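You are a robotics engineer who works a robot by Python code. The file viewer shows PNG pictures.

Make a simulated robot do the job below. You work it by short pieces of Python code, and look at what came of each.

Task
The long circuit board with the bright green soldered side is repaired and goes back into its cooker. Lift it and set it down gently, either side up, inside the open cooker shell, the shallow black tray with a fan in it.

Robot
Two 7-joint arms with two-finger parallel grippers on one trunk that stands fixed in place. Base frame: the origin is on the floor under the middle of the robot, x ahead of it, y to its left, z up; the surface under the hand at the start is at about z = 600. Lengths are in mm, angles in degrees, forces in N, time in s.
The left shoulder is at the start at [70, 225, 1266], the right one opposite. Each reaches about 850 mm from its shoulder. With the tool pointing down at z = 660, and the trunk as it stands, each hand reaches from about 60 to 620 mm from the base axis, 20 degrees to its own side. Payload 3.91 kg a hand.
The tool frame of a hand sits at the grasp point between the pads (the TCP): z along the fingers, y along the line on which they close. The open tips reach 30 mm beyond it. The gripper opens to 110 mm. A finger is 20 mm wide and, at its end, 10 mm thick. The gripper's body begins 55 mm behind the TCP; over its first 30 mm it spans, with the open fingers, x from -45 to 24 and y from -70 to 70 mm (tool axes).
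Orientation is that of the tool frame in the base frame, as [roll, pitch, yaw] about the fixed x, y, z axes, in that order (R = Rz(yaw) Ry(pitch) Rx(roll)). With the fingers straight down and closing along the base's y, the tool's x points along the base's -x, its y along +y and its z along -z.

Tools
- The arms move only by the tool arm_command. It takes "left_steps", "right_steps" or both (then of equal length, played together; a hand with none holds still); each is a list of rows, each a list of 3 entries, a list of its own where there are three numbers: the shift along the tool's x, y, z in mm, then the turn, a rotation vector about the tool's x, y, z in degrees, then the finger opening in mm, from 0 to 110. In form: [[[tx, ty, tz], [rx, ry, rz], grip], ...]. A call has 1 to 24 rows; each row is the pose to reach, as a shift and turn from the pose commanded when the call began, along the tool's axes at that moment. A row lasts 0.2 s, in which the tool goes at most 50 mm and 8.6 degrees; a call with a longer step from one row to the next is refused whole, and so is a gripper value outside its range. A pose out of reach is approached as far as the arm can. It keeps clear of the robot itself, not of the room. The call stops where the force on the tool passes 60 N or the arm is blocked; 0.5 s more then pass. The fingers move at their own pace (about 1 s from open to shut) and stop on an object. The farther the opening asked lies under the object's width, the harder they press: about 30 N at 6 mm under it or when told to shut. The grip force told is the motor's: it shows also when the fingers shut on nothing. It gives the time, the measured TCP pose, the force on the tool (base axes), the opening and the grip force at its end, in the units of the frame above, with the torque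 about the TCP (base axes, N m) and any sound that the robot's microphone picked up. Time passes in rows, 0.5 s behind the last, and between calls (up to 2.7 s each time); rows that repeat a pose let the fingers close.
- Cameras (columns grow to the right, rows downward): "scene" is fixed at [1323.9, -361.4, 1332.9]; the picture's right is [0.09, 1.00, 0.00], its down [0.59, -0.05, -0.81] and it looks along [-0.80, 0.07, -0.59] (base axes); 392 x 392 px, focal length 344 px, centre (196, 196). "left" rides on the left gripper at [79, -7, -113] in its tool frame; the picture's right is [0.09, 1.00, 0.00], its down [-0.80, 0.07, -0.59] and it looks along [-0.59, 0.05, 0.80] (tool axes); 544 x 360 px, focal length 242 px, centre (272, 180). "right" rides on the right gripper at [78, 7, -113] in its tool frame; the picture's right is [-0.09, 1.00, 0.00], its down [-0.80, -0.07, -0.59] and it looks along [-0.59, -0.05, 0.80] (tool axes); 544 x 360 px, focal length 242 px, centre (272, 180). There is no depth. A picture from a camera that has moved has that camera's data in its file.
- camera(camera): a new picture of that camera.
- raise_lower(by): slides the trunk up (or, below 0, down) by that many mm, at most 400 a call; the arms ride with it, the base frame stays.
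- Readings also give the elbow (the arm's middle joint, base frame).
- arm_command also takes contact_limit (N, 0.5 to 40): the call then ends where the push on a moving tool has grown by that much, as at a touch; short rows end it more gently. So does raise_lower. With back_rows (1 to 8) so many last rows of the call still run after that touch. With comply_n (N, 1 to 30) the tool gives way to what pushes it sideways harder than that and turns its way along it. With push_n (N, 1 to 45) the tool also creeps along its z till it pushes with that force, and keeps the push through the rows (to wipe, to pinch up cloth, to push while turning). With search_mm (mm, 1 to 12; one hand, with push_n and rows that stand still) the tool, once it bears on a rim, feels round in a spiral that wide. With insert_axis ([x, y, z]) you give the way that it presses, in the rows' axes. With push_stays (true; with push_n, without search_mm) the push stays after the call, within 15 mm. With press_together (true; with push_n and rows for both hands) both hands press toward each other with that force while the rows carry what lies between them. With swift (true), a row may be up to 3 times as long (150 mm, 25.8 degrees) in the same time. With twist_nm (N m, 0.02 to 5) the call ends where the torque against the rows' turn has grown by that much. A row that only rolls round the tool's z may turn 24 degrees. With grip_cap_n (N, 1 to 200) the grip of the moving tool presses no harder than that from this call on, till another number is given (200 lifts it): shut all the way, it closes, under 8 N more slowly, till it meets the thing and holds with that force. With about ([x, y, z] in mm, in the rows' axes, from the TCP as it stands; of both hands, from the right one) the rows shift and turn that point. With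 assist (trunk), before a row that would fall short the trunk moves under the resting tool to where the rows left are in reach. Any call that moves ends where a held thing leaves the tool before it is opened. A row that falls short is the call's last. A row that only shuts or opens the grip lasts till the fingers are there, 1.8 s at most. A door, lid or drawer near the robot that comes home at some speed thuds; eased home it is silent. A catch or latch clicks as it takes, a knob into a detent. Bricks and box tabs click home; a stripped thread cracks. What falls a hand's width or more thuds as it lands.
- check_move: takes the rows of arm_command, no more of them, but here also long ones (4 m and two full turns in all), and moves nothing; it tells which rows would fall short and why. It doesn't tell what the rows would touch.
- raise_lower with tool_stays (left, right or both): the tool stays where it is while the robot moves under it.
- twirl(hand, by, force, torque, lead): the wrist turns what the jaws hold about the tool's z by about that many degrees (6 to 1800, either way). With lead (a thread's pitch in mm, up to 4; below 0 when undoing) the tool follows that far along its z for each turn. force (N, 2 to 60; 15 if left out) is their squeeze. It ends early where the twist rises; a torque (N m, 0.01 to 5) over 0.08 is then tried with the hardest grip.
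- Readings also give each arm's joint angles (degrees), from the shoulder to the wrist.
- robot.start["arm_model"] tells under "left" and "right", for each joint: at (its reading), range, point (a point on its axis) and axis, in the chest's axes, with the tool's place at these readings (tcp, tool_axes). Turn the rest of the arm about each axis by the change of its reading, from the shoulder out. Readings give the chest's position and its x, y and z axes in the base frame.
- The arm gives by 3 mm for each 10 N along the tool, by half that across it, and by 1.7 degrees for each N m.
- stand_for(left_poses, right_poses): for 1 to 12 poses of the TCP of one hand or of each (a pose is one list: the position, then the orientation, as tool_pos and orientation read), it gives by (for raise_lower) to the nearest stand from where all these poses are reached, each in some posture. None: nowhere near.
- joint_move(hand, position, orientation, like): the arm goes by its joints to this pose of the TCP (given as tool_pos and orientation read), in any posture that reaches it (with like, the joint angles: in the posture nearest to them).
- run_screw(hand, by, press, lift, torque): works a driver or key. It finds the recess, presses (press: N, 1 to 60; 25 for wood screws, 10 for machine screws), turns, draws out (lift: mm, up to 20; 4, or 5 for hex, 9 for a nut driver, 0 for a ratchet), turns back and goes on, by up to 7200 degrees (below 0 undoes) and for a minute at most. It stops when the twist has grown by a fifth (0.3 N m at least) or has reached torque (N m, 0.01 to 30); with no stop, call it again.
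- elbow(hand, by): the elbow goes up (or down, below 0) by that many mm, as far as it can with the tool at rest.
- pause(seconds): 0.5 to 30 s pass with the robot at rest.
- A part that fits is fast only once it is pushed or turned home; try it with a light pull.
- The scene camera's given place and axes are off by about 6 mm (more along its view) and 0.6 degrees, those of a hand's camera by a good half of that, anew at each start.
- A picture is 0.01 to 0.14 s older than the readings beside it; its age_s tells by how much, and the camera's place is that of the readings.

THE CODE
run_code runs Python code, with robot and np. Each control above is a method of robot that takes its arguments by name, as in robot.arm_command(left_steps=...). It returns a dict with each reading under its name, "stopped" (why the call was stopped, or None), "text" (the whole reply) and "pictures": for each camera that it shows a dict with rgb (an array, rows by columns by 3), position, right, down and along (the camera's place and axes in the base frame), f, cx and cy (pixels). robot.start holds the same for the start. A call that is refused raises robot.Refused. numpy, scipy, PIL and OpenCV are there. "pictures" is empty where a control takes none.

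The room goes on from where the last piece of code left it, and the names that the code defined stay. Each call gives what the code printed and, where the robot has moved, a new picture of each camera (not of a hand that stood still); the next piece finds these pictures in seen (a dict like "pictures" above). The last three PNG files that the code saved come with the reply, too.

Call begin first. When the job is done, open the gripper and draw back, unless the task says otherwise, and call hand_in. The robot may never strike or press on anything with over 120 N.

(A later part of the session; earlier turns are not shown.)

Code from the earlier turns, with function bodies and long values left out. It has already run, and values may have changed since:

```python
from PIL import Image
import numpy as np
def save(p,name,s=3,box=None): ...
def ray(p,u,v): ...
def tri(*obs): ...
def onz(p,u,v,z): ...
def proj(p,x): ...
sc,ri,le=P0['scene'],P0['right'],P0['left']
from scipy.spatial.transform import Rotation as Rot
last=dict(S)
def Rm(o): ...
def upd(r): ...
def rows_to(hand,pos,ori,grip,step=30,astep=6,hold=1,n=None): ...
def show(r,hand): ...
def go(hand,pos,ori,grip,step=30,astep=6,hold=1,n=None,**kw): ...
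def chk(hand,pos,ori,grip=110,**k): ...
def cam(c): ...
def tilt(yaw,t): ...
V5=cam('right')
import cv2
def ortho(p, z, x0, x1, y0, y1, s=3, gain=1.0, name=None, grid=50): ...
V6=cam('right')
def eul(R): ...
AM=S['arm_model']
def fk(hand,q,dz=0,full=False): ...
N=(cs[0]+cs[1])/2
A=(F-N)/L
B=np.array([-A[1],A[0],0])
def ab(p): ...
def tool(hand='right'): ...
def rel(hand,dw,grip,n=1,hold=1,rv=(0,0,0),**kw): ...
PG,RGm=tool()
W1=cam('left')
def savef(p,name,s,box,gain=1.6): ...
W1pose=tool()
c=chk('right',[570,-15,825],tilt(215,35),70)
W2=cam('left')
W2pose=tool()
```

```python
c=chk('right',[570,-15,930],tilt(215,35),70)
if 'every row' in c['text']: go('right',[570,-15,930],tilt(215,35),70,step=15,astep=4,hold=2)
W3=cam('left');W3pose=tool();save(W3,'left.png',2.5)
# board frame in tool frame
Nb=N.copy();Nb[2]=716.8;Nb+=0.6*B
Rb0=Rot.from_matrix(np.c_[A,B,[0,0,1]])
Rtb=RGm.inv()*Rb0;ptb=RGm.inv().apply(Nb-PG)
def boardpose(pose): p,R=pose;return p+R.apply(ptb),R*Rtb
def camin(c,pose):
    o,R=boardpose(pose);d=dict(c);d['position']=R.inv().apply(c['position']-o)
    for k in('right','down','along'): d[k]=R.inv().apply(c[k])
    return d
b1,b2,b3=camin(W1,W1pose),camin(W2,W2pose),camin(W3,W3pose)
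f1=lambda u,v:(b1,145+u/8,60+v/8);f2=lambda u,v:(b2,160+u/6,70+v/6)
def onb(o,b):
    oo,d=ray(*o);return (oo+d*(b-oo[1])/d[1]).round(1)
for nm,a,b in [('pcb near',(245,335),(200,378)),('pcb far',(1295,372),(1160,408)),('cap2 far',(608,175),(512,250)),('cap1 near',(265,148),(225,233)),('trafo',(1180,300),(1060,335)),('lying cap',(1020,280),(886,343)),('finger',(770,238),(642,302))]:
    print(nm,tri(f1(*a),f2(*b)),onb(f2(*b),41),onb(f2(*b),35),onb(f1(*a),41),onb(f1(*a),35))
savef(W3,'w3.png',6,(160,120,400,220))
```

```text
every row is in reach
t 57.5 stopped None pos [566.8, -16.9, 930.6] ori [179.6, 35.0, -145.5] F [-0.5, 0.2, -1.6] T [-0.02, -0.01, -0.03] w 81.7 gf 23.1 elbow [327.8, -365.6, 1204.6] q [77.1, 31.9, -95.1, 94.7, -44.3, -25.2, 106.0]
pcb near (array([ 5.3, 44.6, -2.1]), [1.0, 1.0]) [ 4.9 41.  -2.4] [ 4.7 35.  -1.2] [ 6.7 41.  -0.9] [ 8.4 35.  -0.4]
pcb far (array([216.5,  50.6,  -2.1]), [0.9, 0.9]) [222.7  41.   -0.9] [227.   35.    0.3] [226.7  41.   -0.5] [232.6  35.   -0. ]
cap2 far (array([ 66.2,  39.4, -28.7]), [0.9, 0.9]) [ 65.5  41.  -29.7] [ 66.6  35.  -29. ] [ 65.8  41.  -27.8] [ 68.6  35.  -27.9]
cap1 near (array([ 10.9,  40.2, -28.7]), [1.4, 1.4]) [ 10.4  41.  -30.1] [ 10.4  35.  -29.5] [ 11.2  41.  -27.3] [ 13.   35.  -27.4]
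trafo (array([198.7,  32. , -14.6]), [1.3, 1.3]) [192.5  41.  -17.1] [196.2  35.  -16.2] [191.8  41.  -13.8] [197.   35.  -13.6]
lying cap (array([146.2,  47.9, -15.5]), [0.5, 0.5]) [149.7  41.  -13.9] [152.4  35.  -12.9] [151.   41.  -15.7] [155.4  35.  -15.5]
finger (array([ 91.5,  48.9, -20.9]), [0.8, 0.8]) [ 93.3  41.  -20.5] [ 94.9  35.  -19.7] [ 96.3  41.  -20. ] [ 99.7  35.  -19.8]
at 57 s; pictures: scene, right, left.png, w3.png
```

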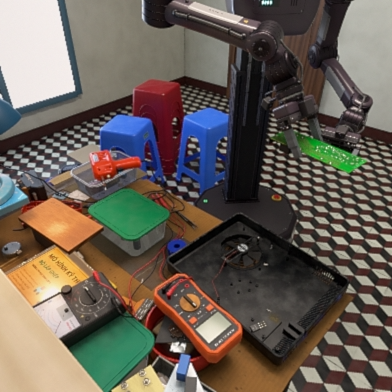

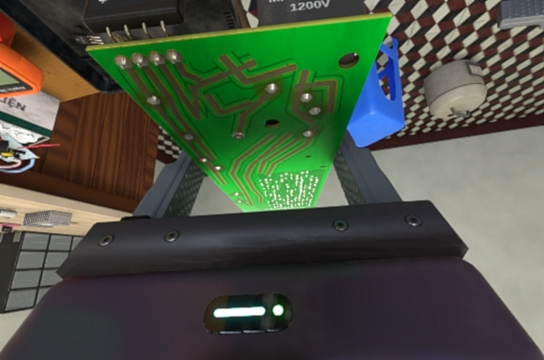

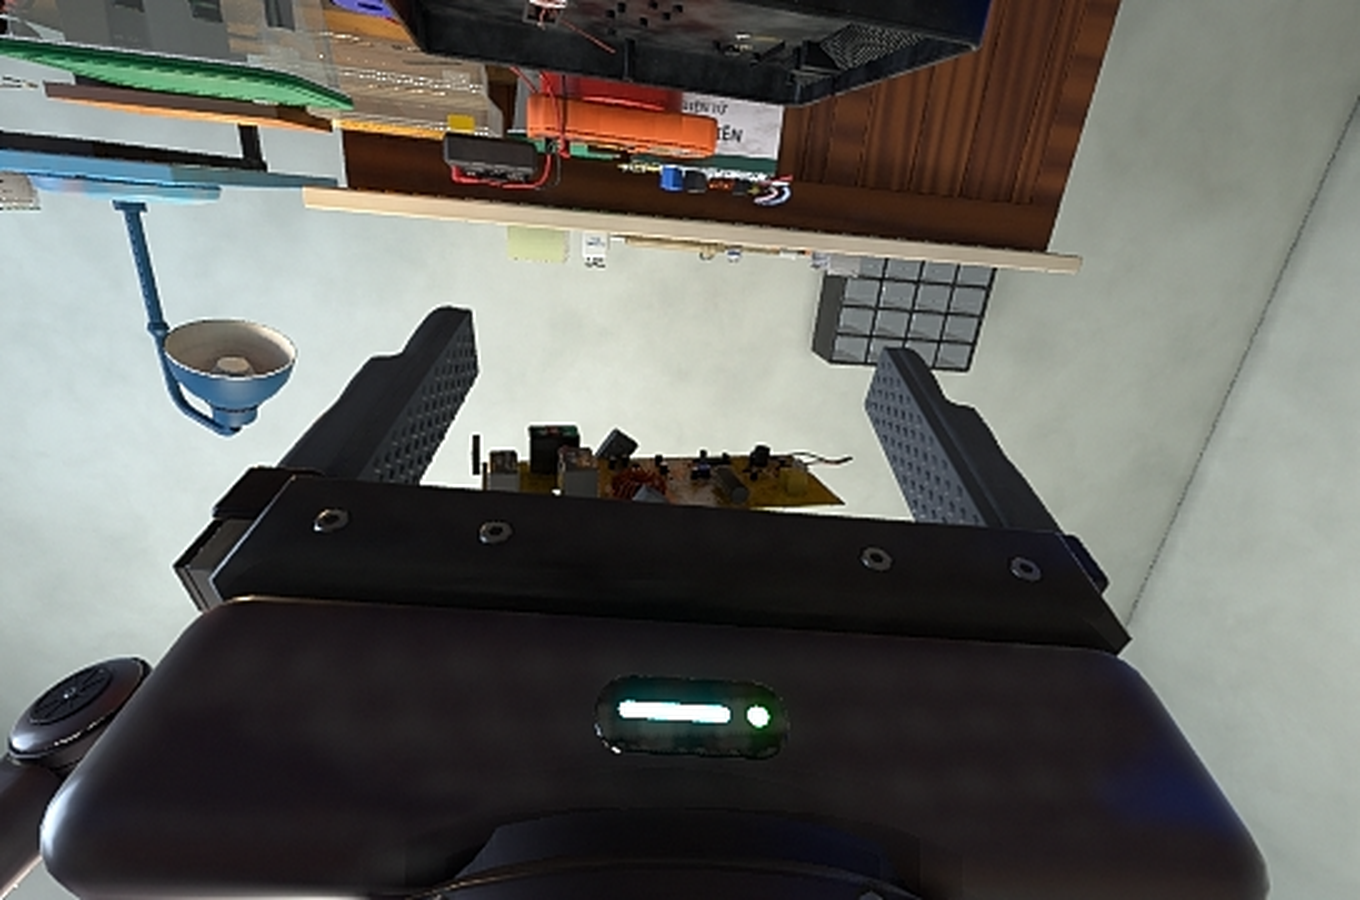

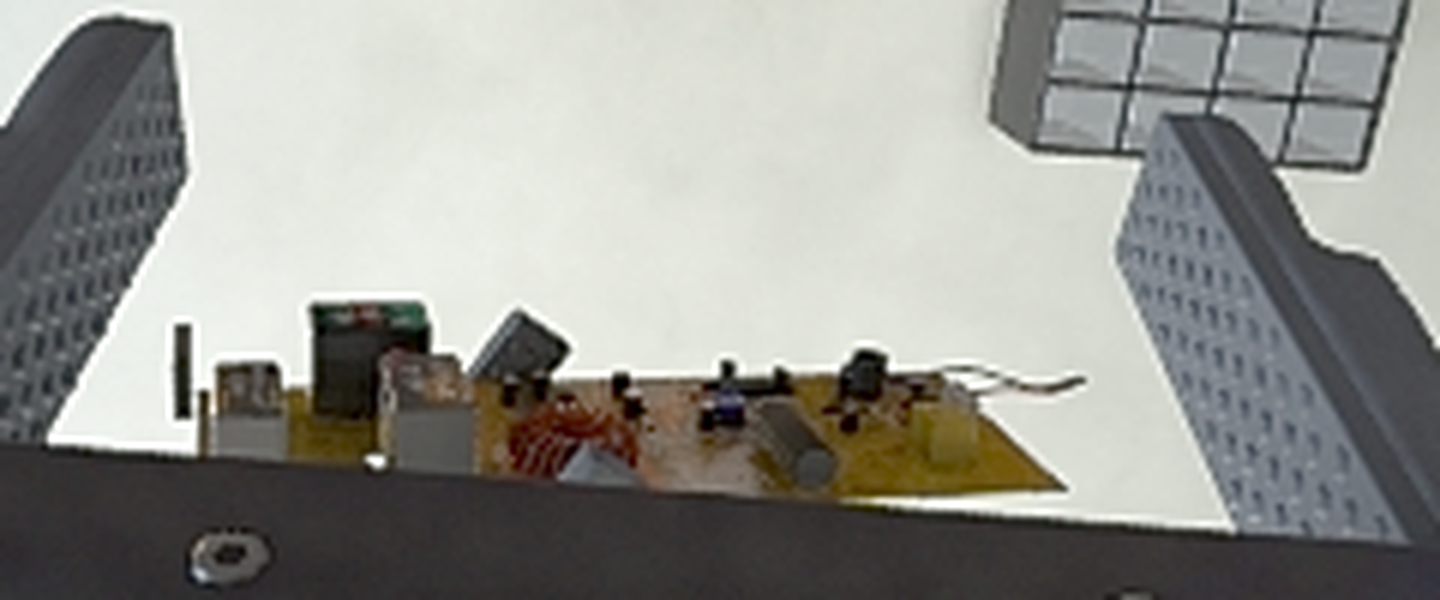

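```python
f3=lambda u,v:(b3,160+u/6,120+v/6)
for nm,a,b in [('wire tip',(1175,340),(1085,380)),('pcb far +b',(1160,408),(1066,490)),('trafo far',(1060,335),(978,425)),('black',(937,303),(868,352)),('bigcap -b near',(332,208),(312,303)),('bigcap -b far',(465,213),(425,303)),('finger -b',(555,247),(519,310)),('rect',(188,228),(183,325)),('cap2 far',(512,250),(472,405))]:
    print(nm,tri(f2(*a),f3(*b)))
# shell frame
uS=np.array([np.cos(np.radians(38)),np.sin(np.radians(38))]);vS=np.array([uS[1],-uS[0]]);cS=np.array([725.,-155.])
def orthoS(p,z,name,s=3,gain=1.8,u0=-120,u1=220,v0=-175,v1=185):
    us=np.arange(u0,u1,1/s);vs=np.arange(v0,v1,1/s)
    Vv,U=np.meshgrid(vs,us,indexing='ij')
    P=np.stack([cS[0]+U*uS[0]+Vv*vS[0],cS[1]+U*uS[1]+Vv*vS[1],np.full_like(U,z)],-1)-p['position']
    d=P@p['along'];u=p['cx']+p['f']*(P@p['right'])/d-0.5;v=p['cy']+p['f']*(P@p['down'])/d-0.5
    im=cv2.remap(np.asarray(p['rgb']).astype(np.uint8),u.astype(np.float32),v.astype(np.float32),cv2.INTER_CUBIC)
    im=(255*(im/255.)**(1/gain)).astype(np.uint8).copy()
    for a in range(-100,u1,50):
        cv2.putText(im,str(a),(int((a-u0)*s)-10,14),0,0.5,(255,255,0),1)
        for b in range(-150,v1,50):
            cv2.drawMarker(im,(int((a-u0)*s),int((b-v0)*s)),(0,255,255),cv2.MARKER_CROSS,8,1)
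            if a==-100: cv2.putText(im,str(b),(2,int((b-v0)*s)),0,0.5,(255,255,0),1)
    if name: Image.fromarray(im).save(name)
    return im
_=orthoS(V5,604,'o5.png');_=orthoS(V6,604,'o6.png');_=orthoS(sc,604,'osc.png')
```

```text
wire tip (array([267.3, -21.7,  -7.7]), [0.1, 0.1])
pcb far +b (array([230.2,  31.2,   1.1]), [0.4, 0.4])
trafo far (array([206.9,  18.7, -13.8]), [0.7, 0.7])
black (array([199.7, -37.2, -12.9]), [0.1, 0.1])
bigcap -b near (array([ 35.9, -48. , -28.1]), [0.2, 0.2])
bigcap -b far (array([ 67.2, -43. , -29.2]), [1.0, 1.0])
finger -b (array([ 95.9, -60.5, -20.2]), [0.4, 0.4])
rect (array([  1.7, -51.8, -21.1]), [0.6, 0.6])
cap2 far (array([ 68.5,  24.1, -27.9]), [0.1, 0.1])
at 57 s; pictures: o5.png, o6.png, osc.png
```

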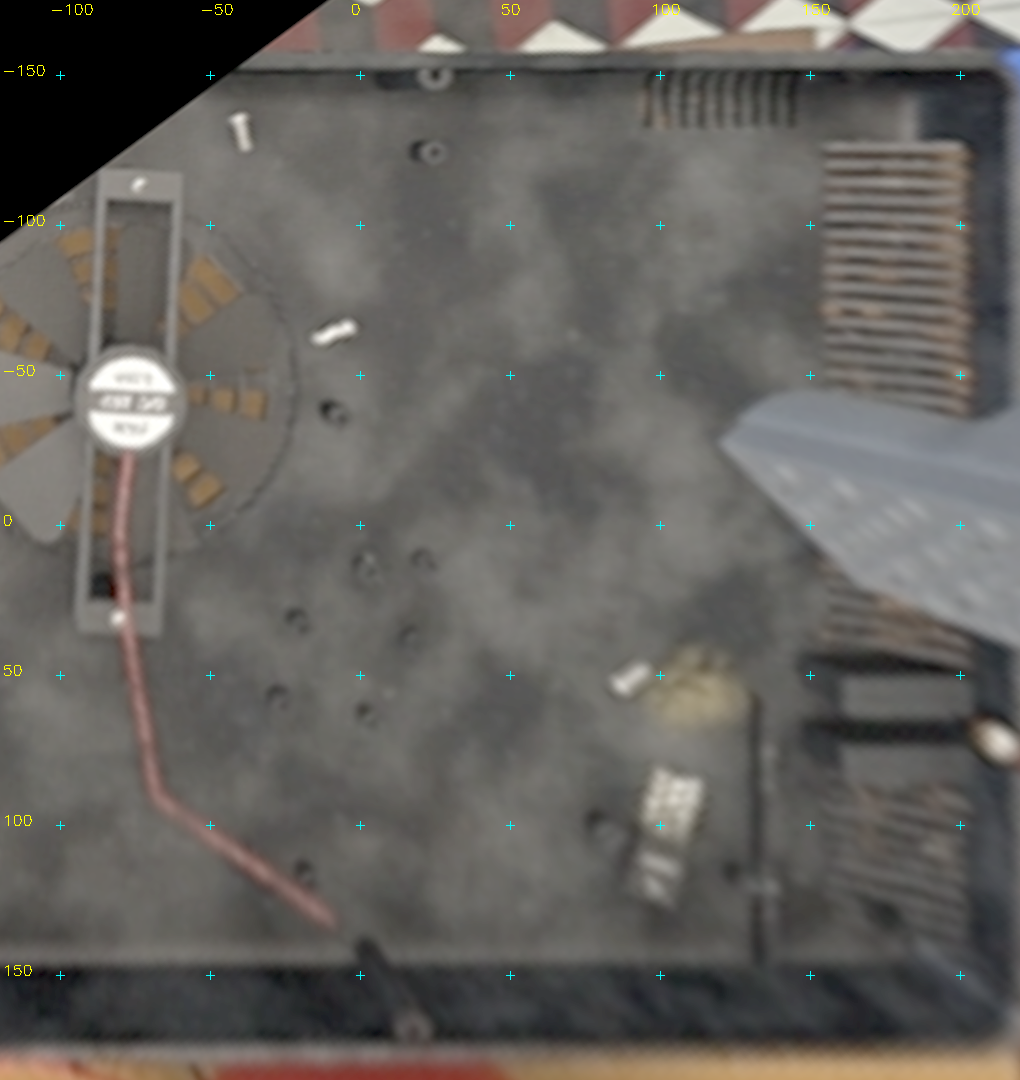

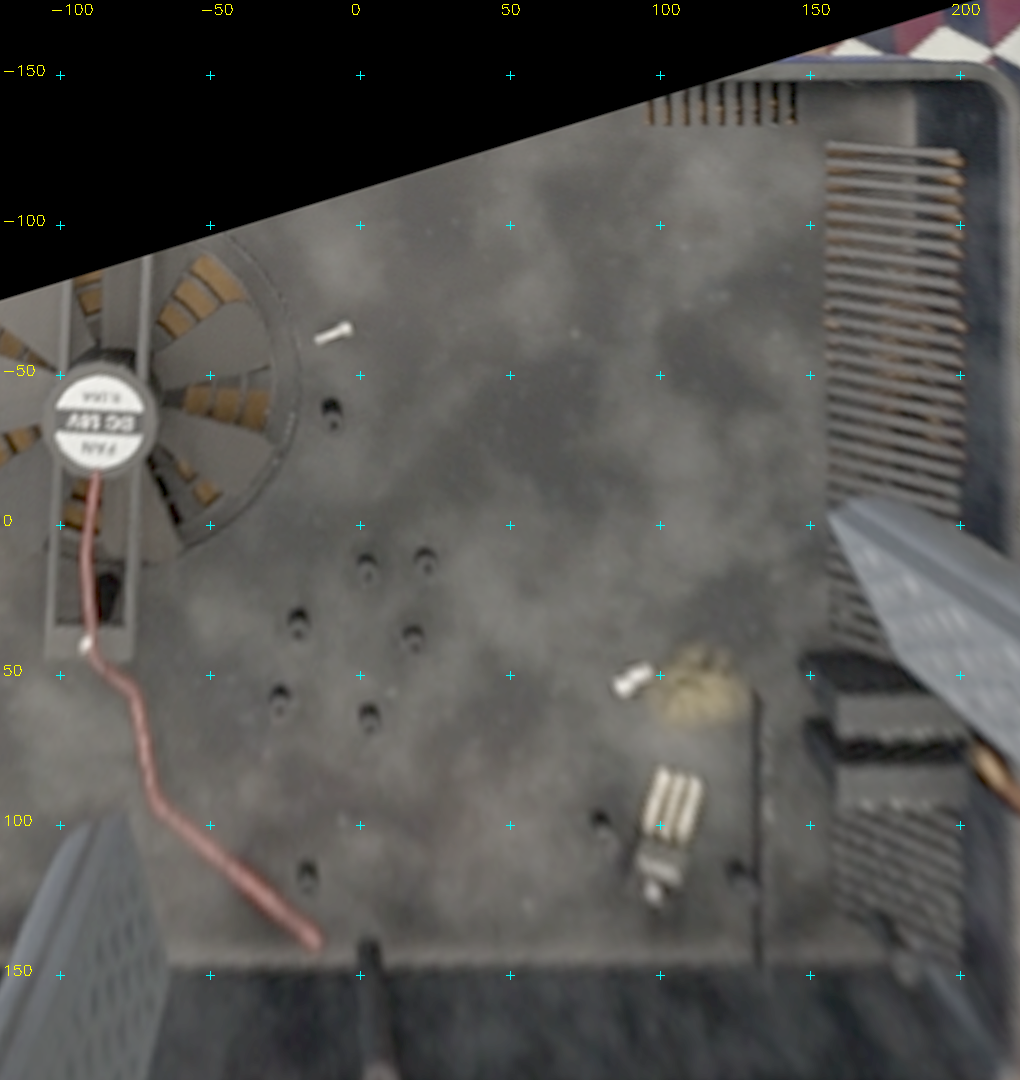

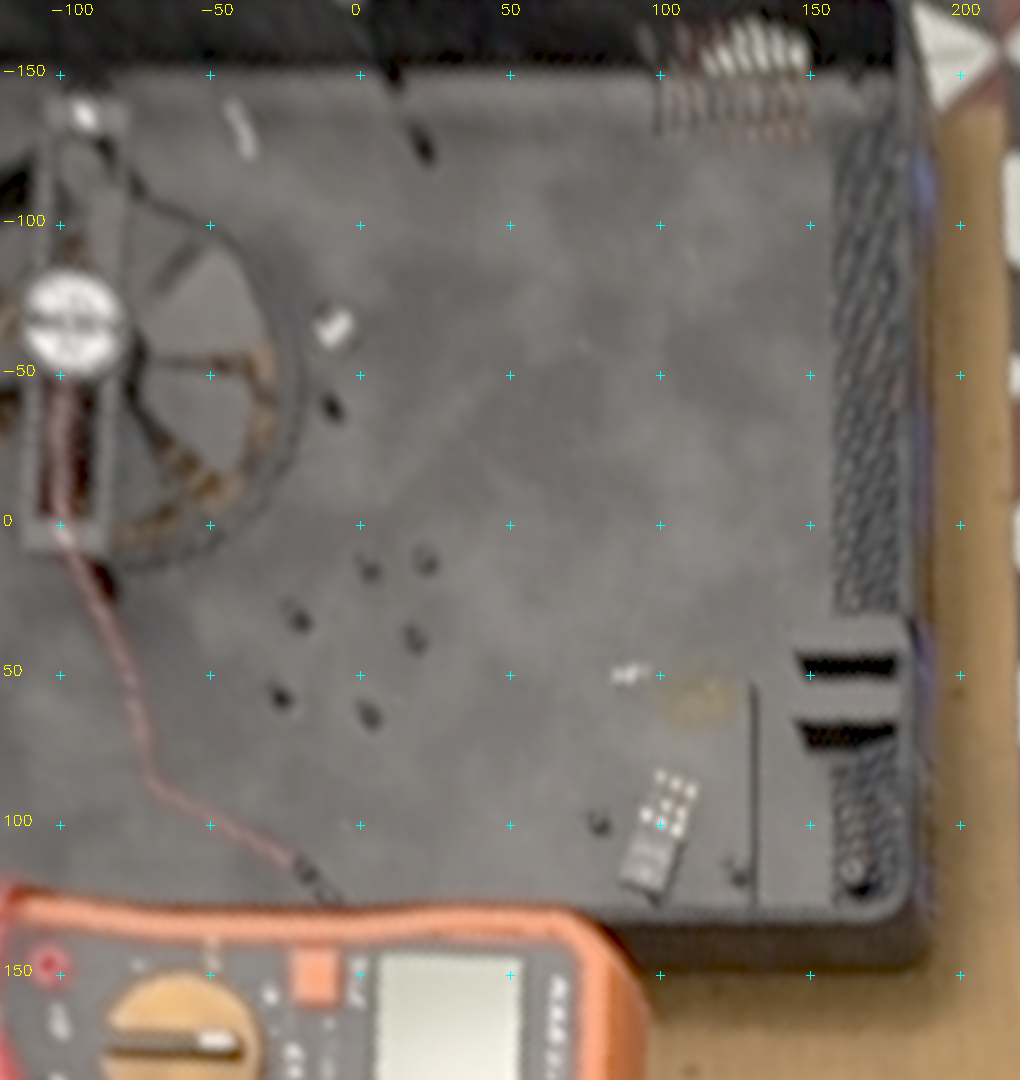

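```python
c=chk('right',[610,-130,850],tilt(160,35),70)
if 'every row' in c['text']: go('right',[610,-130,850],tilt(160,35),70,step=15,astep=4)
c=chk('left',[400,200,862],[180,0,-160])
if 'every row' in c['text']: go('left',[400,200,862],[180,0,-160],110)
def place_pose(uN,vN,phi,pitch=5.9,lift=0,floor=604.5):
    ang=-52+phi
    Rb=Rot.from_euler('z',ang,degrees=True)*Rot.from_euler('y',pitch,degrees=True)
    foot=Rb.apply([67,0,-28.5])
    o=np.r_[cS+uN*uS+vN*vS,floor-foot[2]+lift]
    Rt=Rb*Rtb.inv();return o-Rt.apply(ptb),Rt,o,Rb
pt,Rt,o,Rb=place_pose(44,-122,13)
w=pt-190*Rt.apply([0,0,1]);print(pt,eul(Rt),o,w,np.hypot(w[0]-70,w[1]+225))
print(robot.stand_for(right_poses=[list(map(float,pt))+eul(Rt)])['text'])
```

```text
every row is in reach
t 60.8 stopped None pos [612.7, -129.2, 850.2] ori [179.9, 35.5, 160.1] F [0.1, -1.2, -1.5] T [0.0, 0.01, 0.01] w 81.7 gf 22.6 elbow [321.5, -335.9, 1146.1] q [64.6, 25.3, -87.8, 75.8, -54.0, -51.4, 144.5]
every row is in reach
t 64.4 stopped None pos [400.0, 198.9, 860.1] ori [180.0, -0.1, -160.3] F [-0.4, -0.4, 0.5] T [-0.01, 0.02, 0.01] w 110.2 gf 0.1 elbow [48.0, 203.0, 968.4] q [-7.9, -4.5, 1.1, 114.9, -14.5, -107.2, 31.9]
[750.28805342 -85.48703663 642.02302006] [-180.0, 29.0, 140.98] [684.56177317 -31.77358315 639.73613025] [678.73027946 -27.48322141 808.20076347] 639.9729923670693
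by: None
at 64 s; pictures: scene, right, left
```

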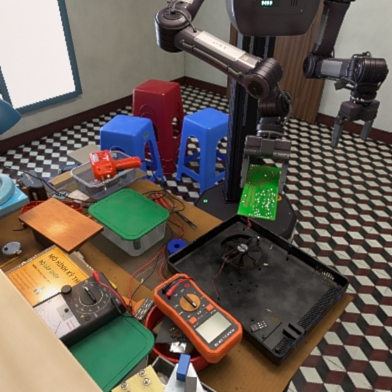

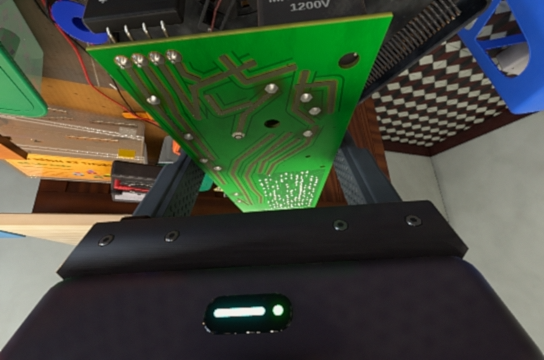

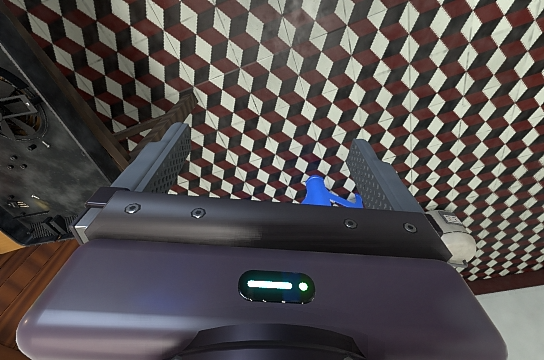

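```python
r=upd(robot.raise_lower(by=-60));show(r,'right')
r=upd(robot.raise_lower(by=-170,tool_stays='right'));show(r,'right');show(r,'left');print(r['chest position'])
```

```text
t 65.7 stopped None pos [612.6, -130.2, 790.5] ori [179.9, 35.5, 160.1] F [0.8, -0.1, -2.0] T [-0.01, 0.0, 0.02] w 81.7 gf 22.8 elbow [325.3, -338.5, 1090.7] q [65.4, 25.2, -88.9, 76.0, -54.4, -50.8, 145.6]
t 68.9 stopped None pos [612.5, -130.1, 790.5] ori [180.0, 35.3, 160.1] F [-0.3, 0.2, -2.3] T [0.0, 0.02, -0.01] w 81.7 gf 22.6 elbow [345.8, -337.2, 1016.1] q [85.6, 26.3, -86.4, 86.8, -84.1, -38.9, 167.5]
t 68.9 stopped None pos [400.4, 198.9, 631.4] ori [179.9, 0.1, -160.3] F [0.6, 0.1, -0.1] T [0.01, -0.02, 0.0] w 110.2 gf 0.0 elbow [49.6, 200.7, 736.6] q [-7.9, -4.6, 1.1, 115.0, -14.6, -107.3, 31.9]
[4.2, 0.1, 1036.9]
at 69 s; pictures: scene, right, left
```

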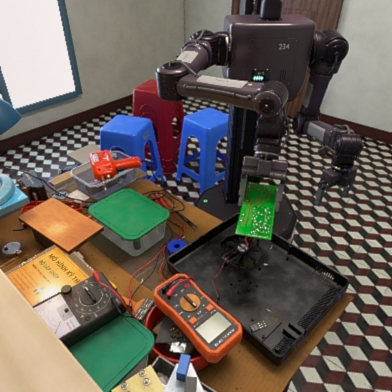

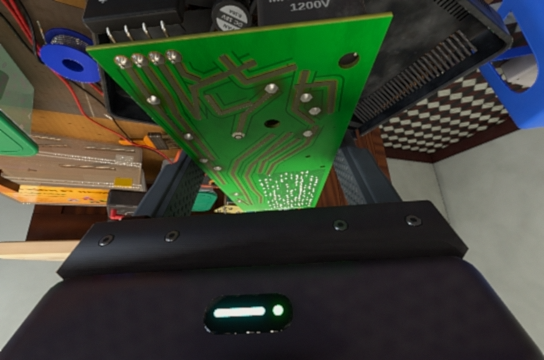

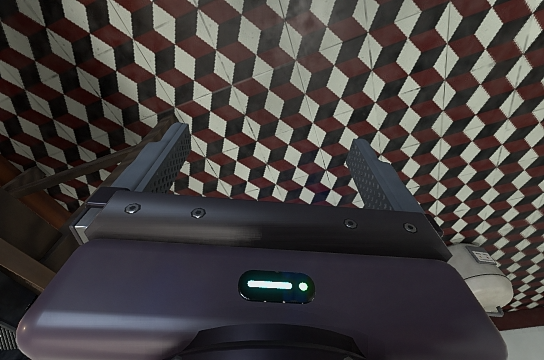

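```python
from scipy.optimize import least_squares
lim=np.array(AM['right']['range'])
def ik(pos,R,dz,q0,fix=None):
    def f(q):
        p,Rr=fk('right',q,dz)
        e=[p-pos,3*Rot.from_matrix(R.as_matrix().T@Rr).as_rotvec(degrees=True)]
        if fix is not None: e.append([0.3*(q[2]-fix)])
        e.append(0.001*(q-q0))
        return np.concatenate(e)
    s=least_squares(f,np.clip(q0,lim[:,0]+.1,lim[:,1]-.1),bounds=(lim[:,0],lim[:,1]))
    p,Rr,pts=fk('right',s.x,dz,True)
    return s.x.round(1),round(float(np.linalg.norm(s.fun[:6])),1),pts[3].round()
print(fk('right',last['right_joint angles'],last['chest position'][2]-1267.1)[0],last['right_tool_pos'])
q0=np.array(last['right_joint angles'])
for dz in (-350,-420):
    for q3 in (-90,-70,-50,-30,-10):
        print(dz,q3,ik(pt,Rt,dz,q0,q3))
```

```text
[ 609.76678723 -128.63737923  793.79352184] [612.5, -130.1, 790.5]
-350 -90 (array([ 82.7, -14. , -52. ,   2. , -44.4, -56.9, 110.4]), 5.6, array([ 357., -137.,  893.]))
-350 -70 (array([ 82.3, -14.1, -47.9,   2. , -39.8, -60. , 105. ]), 3.0, array([ 357., -138.,  892.]))
-350 -50 (array([ 81.8, -14.2, -44.6,   2. , -35.6, -62.2, 100.2]), 0.7, array([ 357., -138.,  891.]))
-350 -30 (array([ 66. , -13. , -30. ,  25.8,  18.6, -77.2,  47.2]), 0.0, array([ 342., -148.,  815.]))
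-350 -10 (array([ 77.7, -21.1, -14.8,   2. ,  35.4, -62.3,  29.8]), 0.6, array([ 346., -112.,  877.]))
-420 -90 (array([ 89.7, -13.7, -49.4,   2. , -53.7, -60.1, 114.9]), 5.9, array([ 358., -139.,  859.]))
-420 -70 (array([ 89.2, -13.6, -45.2,   2. , -49.6, -63.6, 110.1]), 3.1, array([ 359., -140.,  858.]))
-420 -50 (array([ 88.9, -13.7, -42.3,   2. , -46.3, -65.9, 106.3]), 0.9, array([ 359., -141.,  857.]))
-420 -30 (array([ 71.9,  -7.4, -30. ,  32.2, -21.8, -86. ,  81.5]), 0.0, array([ 357., -177.,  772.]))
-420 -10 (array([ 71. ,  -7.5, -29.7,  33.4, -17.9, -86.7,  77.8]), 0.7, array([ 356., -176.,  767.]))
at 69 s; pictures: none, as the robot has not moved
```

```python
r=upd(robot.elbow(hand='right',by=-120));show(r,'right')
ph,Rh,_,_=place_pose(44,-122,13,lift=110)
print(ph);c=chk('right',ph,Rh,70,step=15,astep=4)
```

```text
t 69.4 stopped None pos [612.7, -130.1, 790.5] ori [180.0, 35.5, 160.1] F [0.2, 0.4, -1.7] T [-0.03, 0.03, -0.02] w 81.7 gf 23.1 elbow [345.8, -337.2, 1016.1] q [85.6, 26.3, -86.4, 86.8, -84.0, -38.9, 167.4]
[750.28805342 -85.48703663 752.02302006]
every row is in reach
at 69 s; pictures: scene
```

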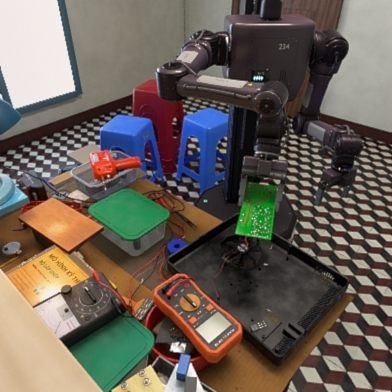

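```python
go('right',ph,Rh,70,step=8,astep=2,hold=2)
c=chk('right',ph+[0,0,-30],Rh,70,step=10)
```

```text
t 74.6 stopped None pos [751.5, -84.2, 752.5] ori [179.9, 28.9, 141.1] F [-0.3, 0.5, -1.3] T [0.0, -0.01, 0.0] w 81.7 gf 23.4 elbow [357.5, -142.2, 1006.0] q [81.1, -13.7, -46.0, 3.4, -37.9, -61.7, 103.0]
every row is in reach
at 75 s; pictures: scene, right
```

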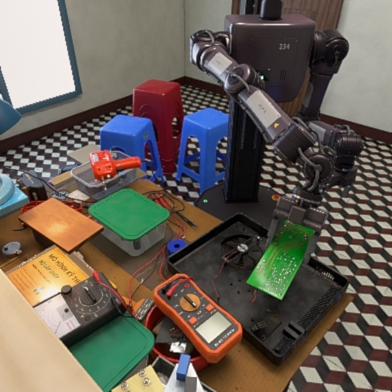

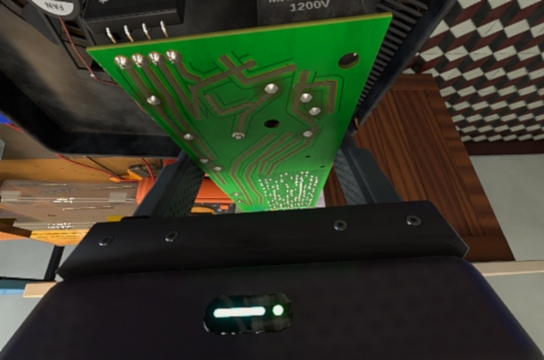

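```python
r=upd(robot.raise_lower(by=-70,tool_stays='right'));show(r,'right')
r=upd(robot.raise_lower(by=-60,contact_limit=4));show(r,'right');show(r,'left');print(r['chest position'])
from PIL import ImageDraw
def overlay(c,name,s,box,lifts=(0,)):
    im=Image.fromarray((255*(np.asarray(c['rgb'])/255.)**(1/1.5)).astype(np.uint8)).crop(box);im=im.resize((int(im.width*s),int(im.height*s)),Image.LANCZOS)
    d=ImageDraw.Draw(im);o,R=boardpose(tool())
    for dz,col in zip(lifts,('red','yellow')):
        pts=[tuple((proj(c,o+R.apply(q)+[0,0,dz])-box[:2])*s) for q in [(0,-41,0),(0,41,0),(226,41,0),(226,-41,0),(0,-41,0)]]
        d.line(pts,fill=col,width=1)
    im.save(name)
s1=cam('scene');overlay(s1,'scene_s.png',6,(150,190,360,380),(0,642-last['right_tool_pos'][2]))
V13=cam('right');savef(V13,'right.png',2.5,(0,0,544,360))
```

```text
t 76.4 stopped None pos [751.7, -84.0, 752.4] ori [-180.0, 28.8, 140.9] F [0.3, 0.6, -0.9] T [0.0, 0.01, -0.04] w 81.7 gf 22.9 elbow [357.9, -140.0, 970.7] q [88.6, -13.7, -43.4, 2.1, -47.7, -65.0, 108.1]
t 80.6 stopped None pos [750.4, -84.8, 691.3] ori [-180.0, 28.8, 140.9] F [-0.2, 0.1, -2.0] T [0.03, 0.0, 0.01] w 81.7 gf 22.8 elbow [361.5, -140.4, 913.4] q [88.4, -13.6, -43.6, 2.4, -48.1, -64.9, 108.6]
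t 80.6 stopped None pos [400.1, 200.5, 500.6] ori [-180.0, 0.0, -160.3] F [0.1, -0.7, 0.1] T [0.03, -0.01, 0.03] w 110.2 gf 0.1 elbow [49.1, 202.2, 607.8] q [-8.0, -4.5, 1.1, 114.7, -14.6, -106.9, 31.9]
[3.6, 0.7, 907.6]
at 81 s; pictures: scene, right, left, scene_s.png, right.png
```

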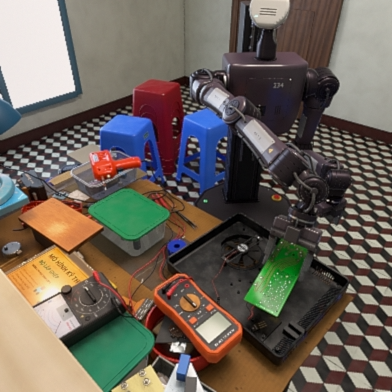

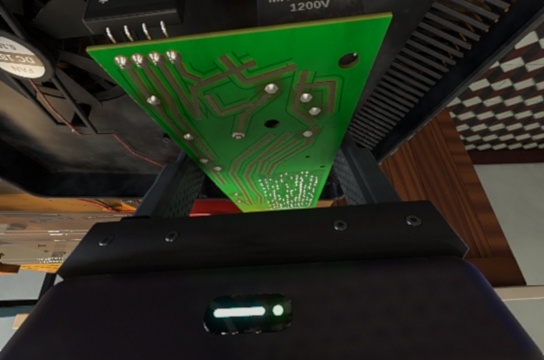

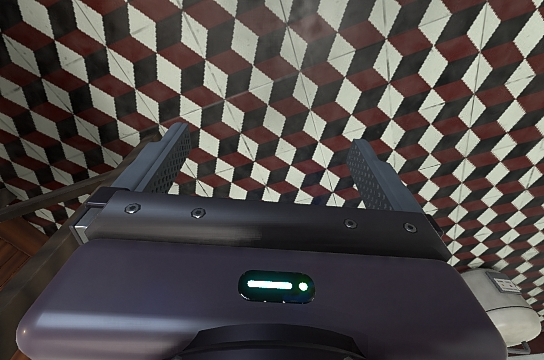

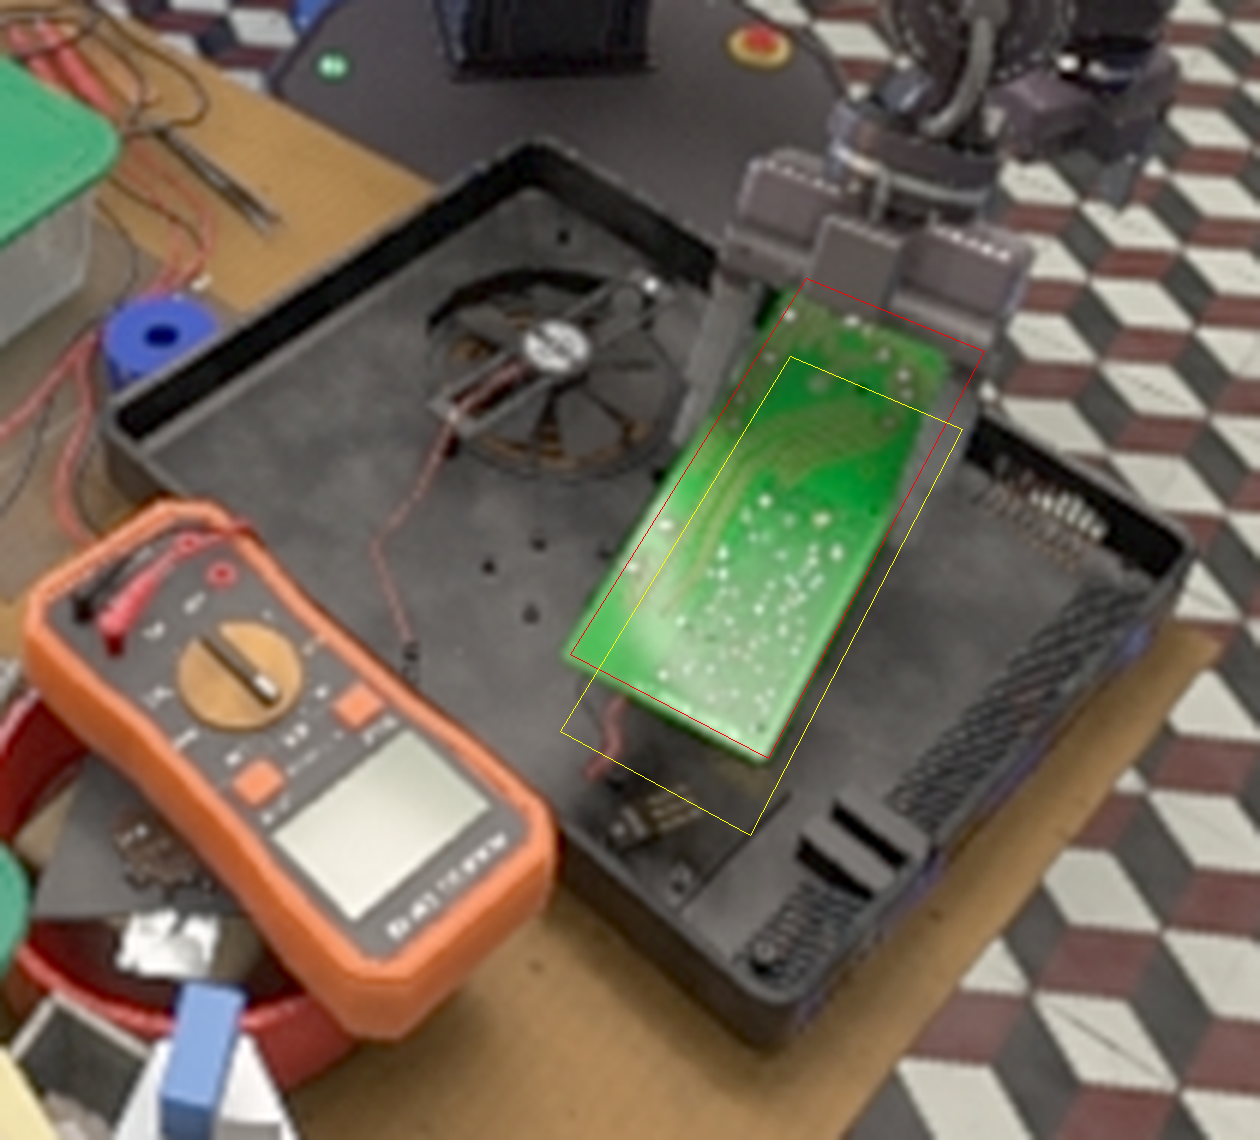

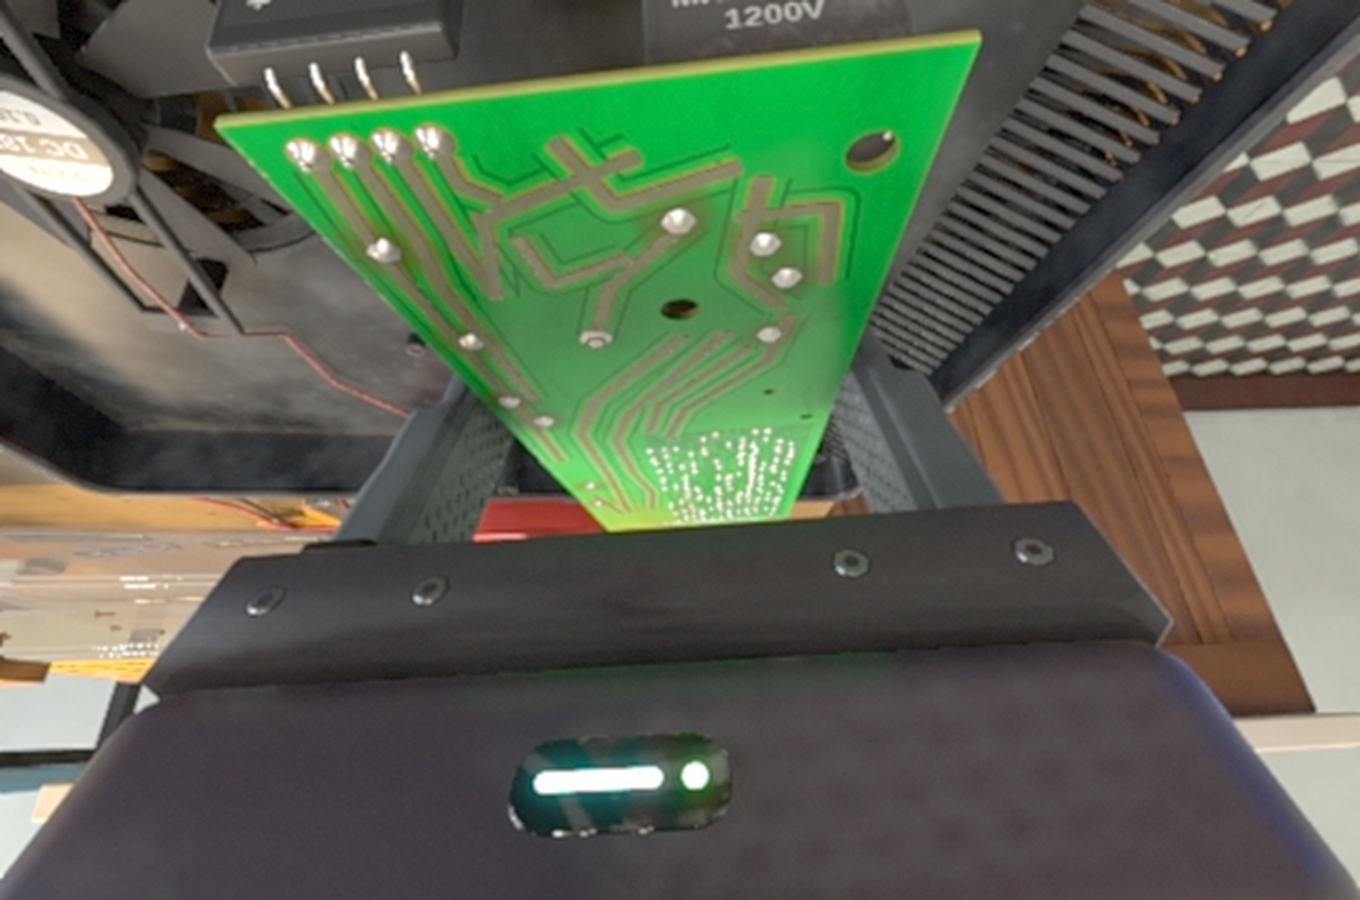

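```python
r=upd(robot.raise_lower(by=-39,contact_limit=3));show(r,'right')
r=upd(robot.pause(seconds=1.5));print(r['right_mean force'],r['right_torque'],r['right_tool_pos'])
s1=cam('scene');overlay(s1,'scene_s.png',6,(150,190,360,380),(0,))
V13=cam('right');savef(V13,'right.png',2.5,(0,0,544,360))
p,R=tool();print(robot.check_move(right_steps=[[list(map(float,R.inv().apply([0,0,-d]))),[0,0,0],70] for d in (4,8,12,16,20)])['text'])
```

```text
t 83.7 stopped None pos [751.1, -84.5, 652.6] ori [-180.0, 28.8, 140.9] F [-0.1, 0.8, -1.8] T [0.0, 0.0, -0.01] w 81.7 gf 23.1 elbow [357.3, -142.5, 874.5] q [88.3, -13.7, -43.7, 2.1, -47.5, -64.7, 108.1]
[-0.11, -0.01, -1.91] [0.02, 0.0, -0.02] [751.1, -84.6, 652.6]
every row is in reach
at 85 s; pictures: scene, right, left, scene_s.png, right.png
```

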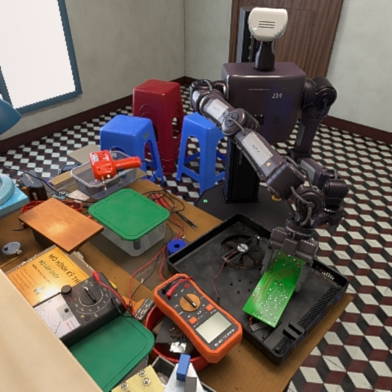

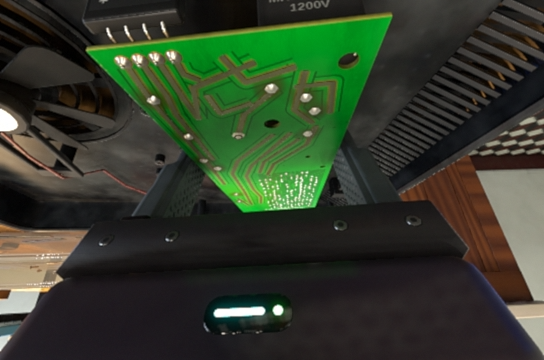

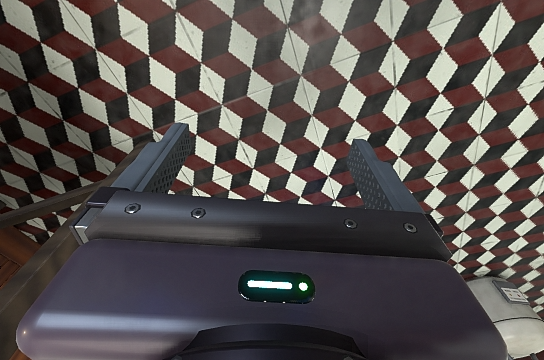

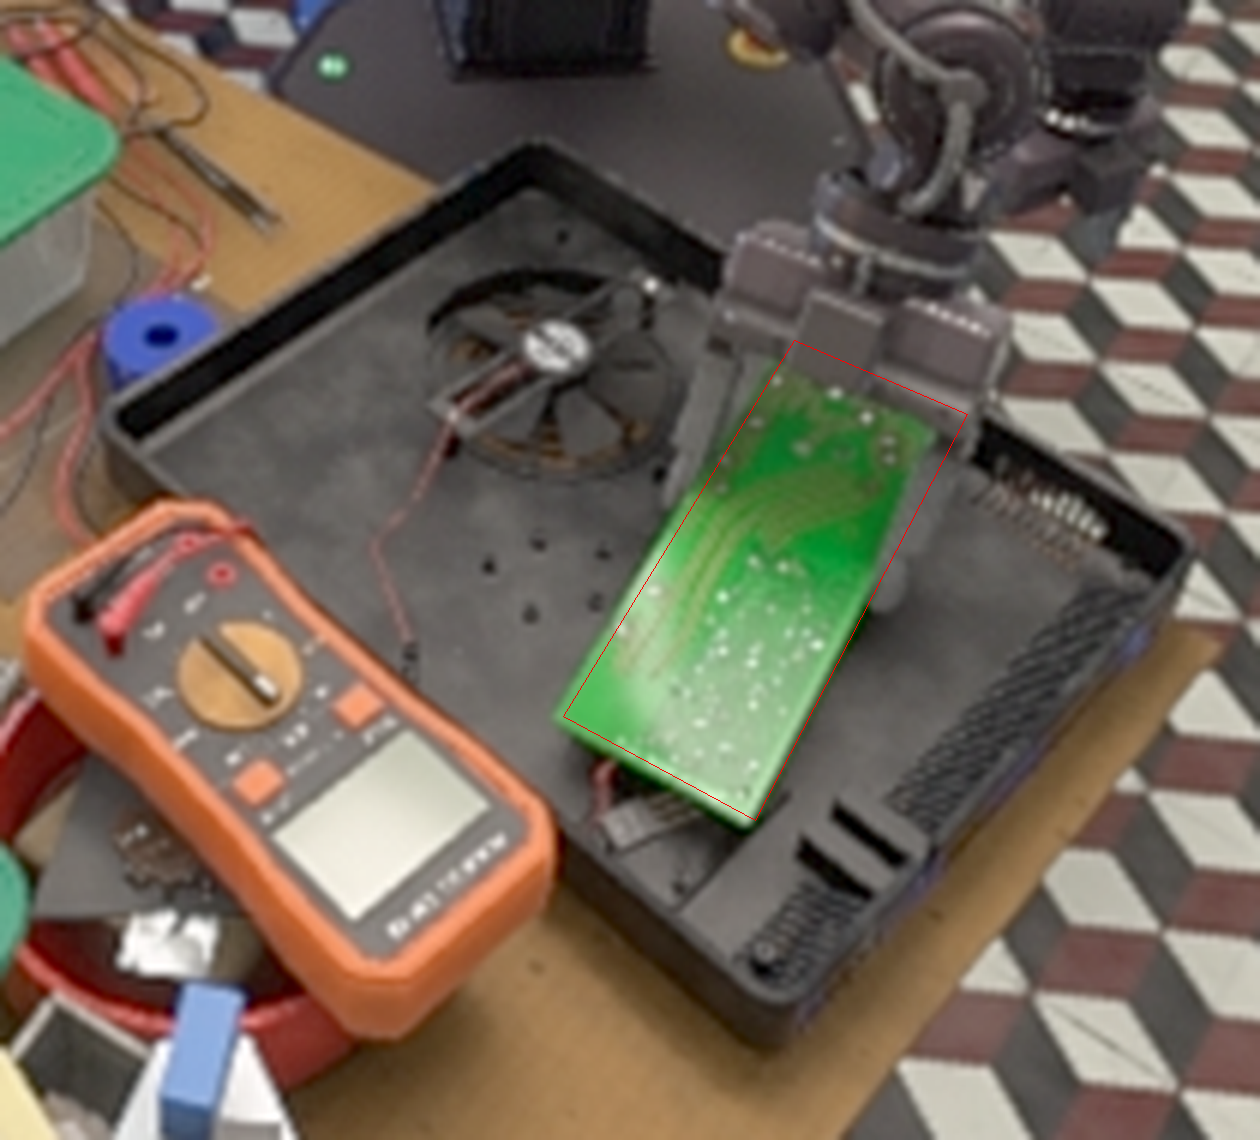

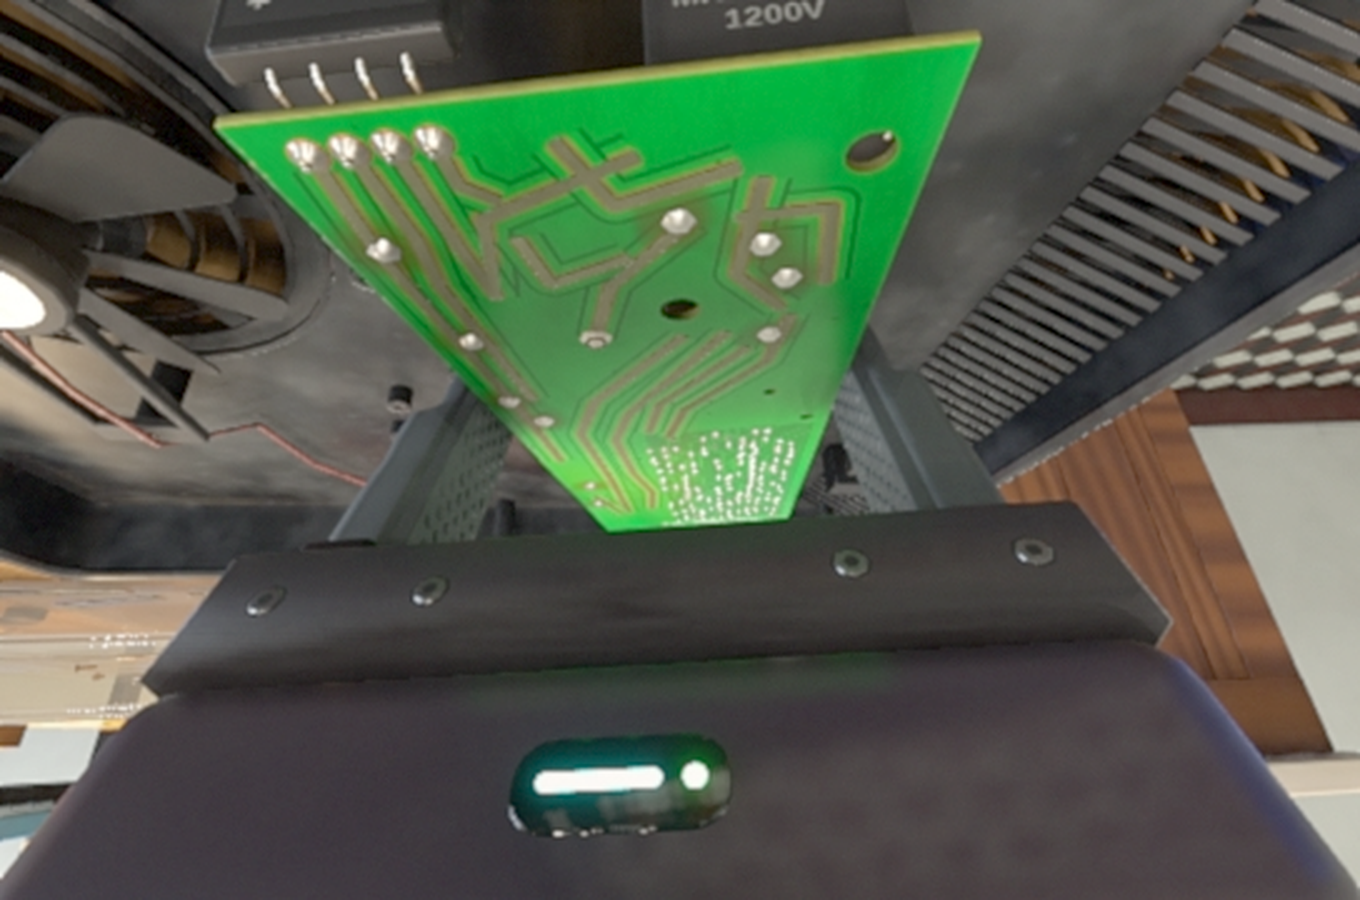

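```python
r=rel('right',[0,0,-17],70,n=21,hold=1,contact_limit=2.5)
def meas(n=3):
    Fs=[];Ts=[]
    for i in range(n):
        r=upd(robot.pause(seconds=0.5));Fs.append(r['right_mean force']);Ts.append(r['right_torque'])
    F_=np.mean(Fs,0);T_=np.mean(Ts,0);o,R=boardpose(tool())
    print('F',F_.round(2),'T board axes',R.inv().apply(T_).round(3),'pos',r['right_tool_pos'],r['right_orientation'],'w',r['right_width'])
meas(4)
V14=cam('right');savef(V14,'right.png',2.5,(0,0,544,360))
```

```text
t 89.5 stopped stopped in row 19 (right hand): the force on the tool changed by as much as was asked; the commanded pose now lies on the row's line, as far along as the tool got pos [750.3, -83.7, 641.1] ori [179.9, 29.0, 140.9] F [-0.9, 0.7, 0.2] T [-0.12, -0.12, -0.03] w 81.7 gf 23.0 elbow [363.1, -167.8, 830.0] q [79.7, -8.6, -38.0, 18.0, -44.3, -74.5, 105.1]
   stopped in row 19 (right hand): the force on the tool changed by as much as was asked; the commanded pose now lies on the row's line, as far along as the tool got
F [-0.18  0.19 -0.2 ] T board axes [-0.013 -0.132 -0.021] pos [750.3, -83.8, 641.1] [179.9, 29.0, 140.9] w 81.7
at 92 s; pictures: scene, right, right.png
```

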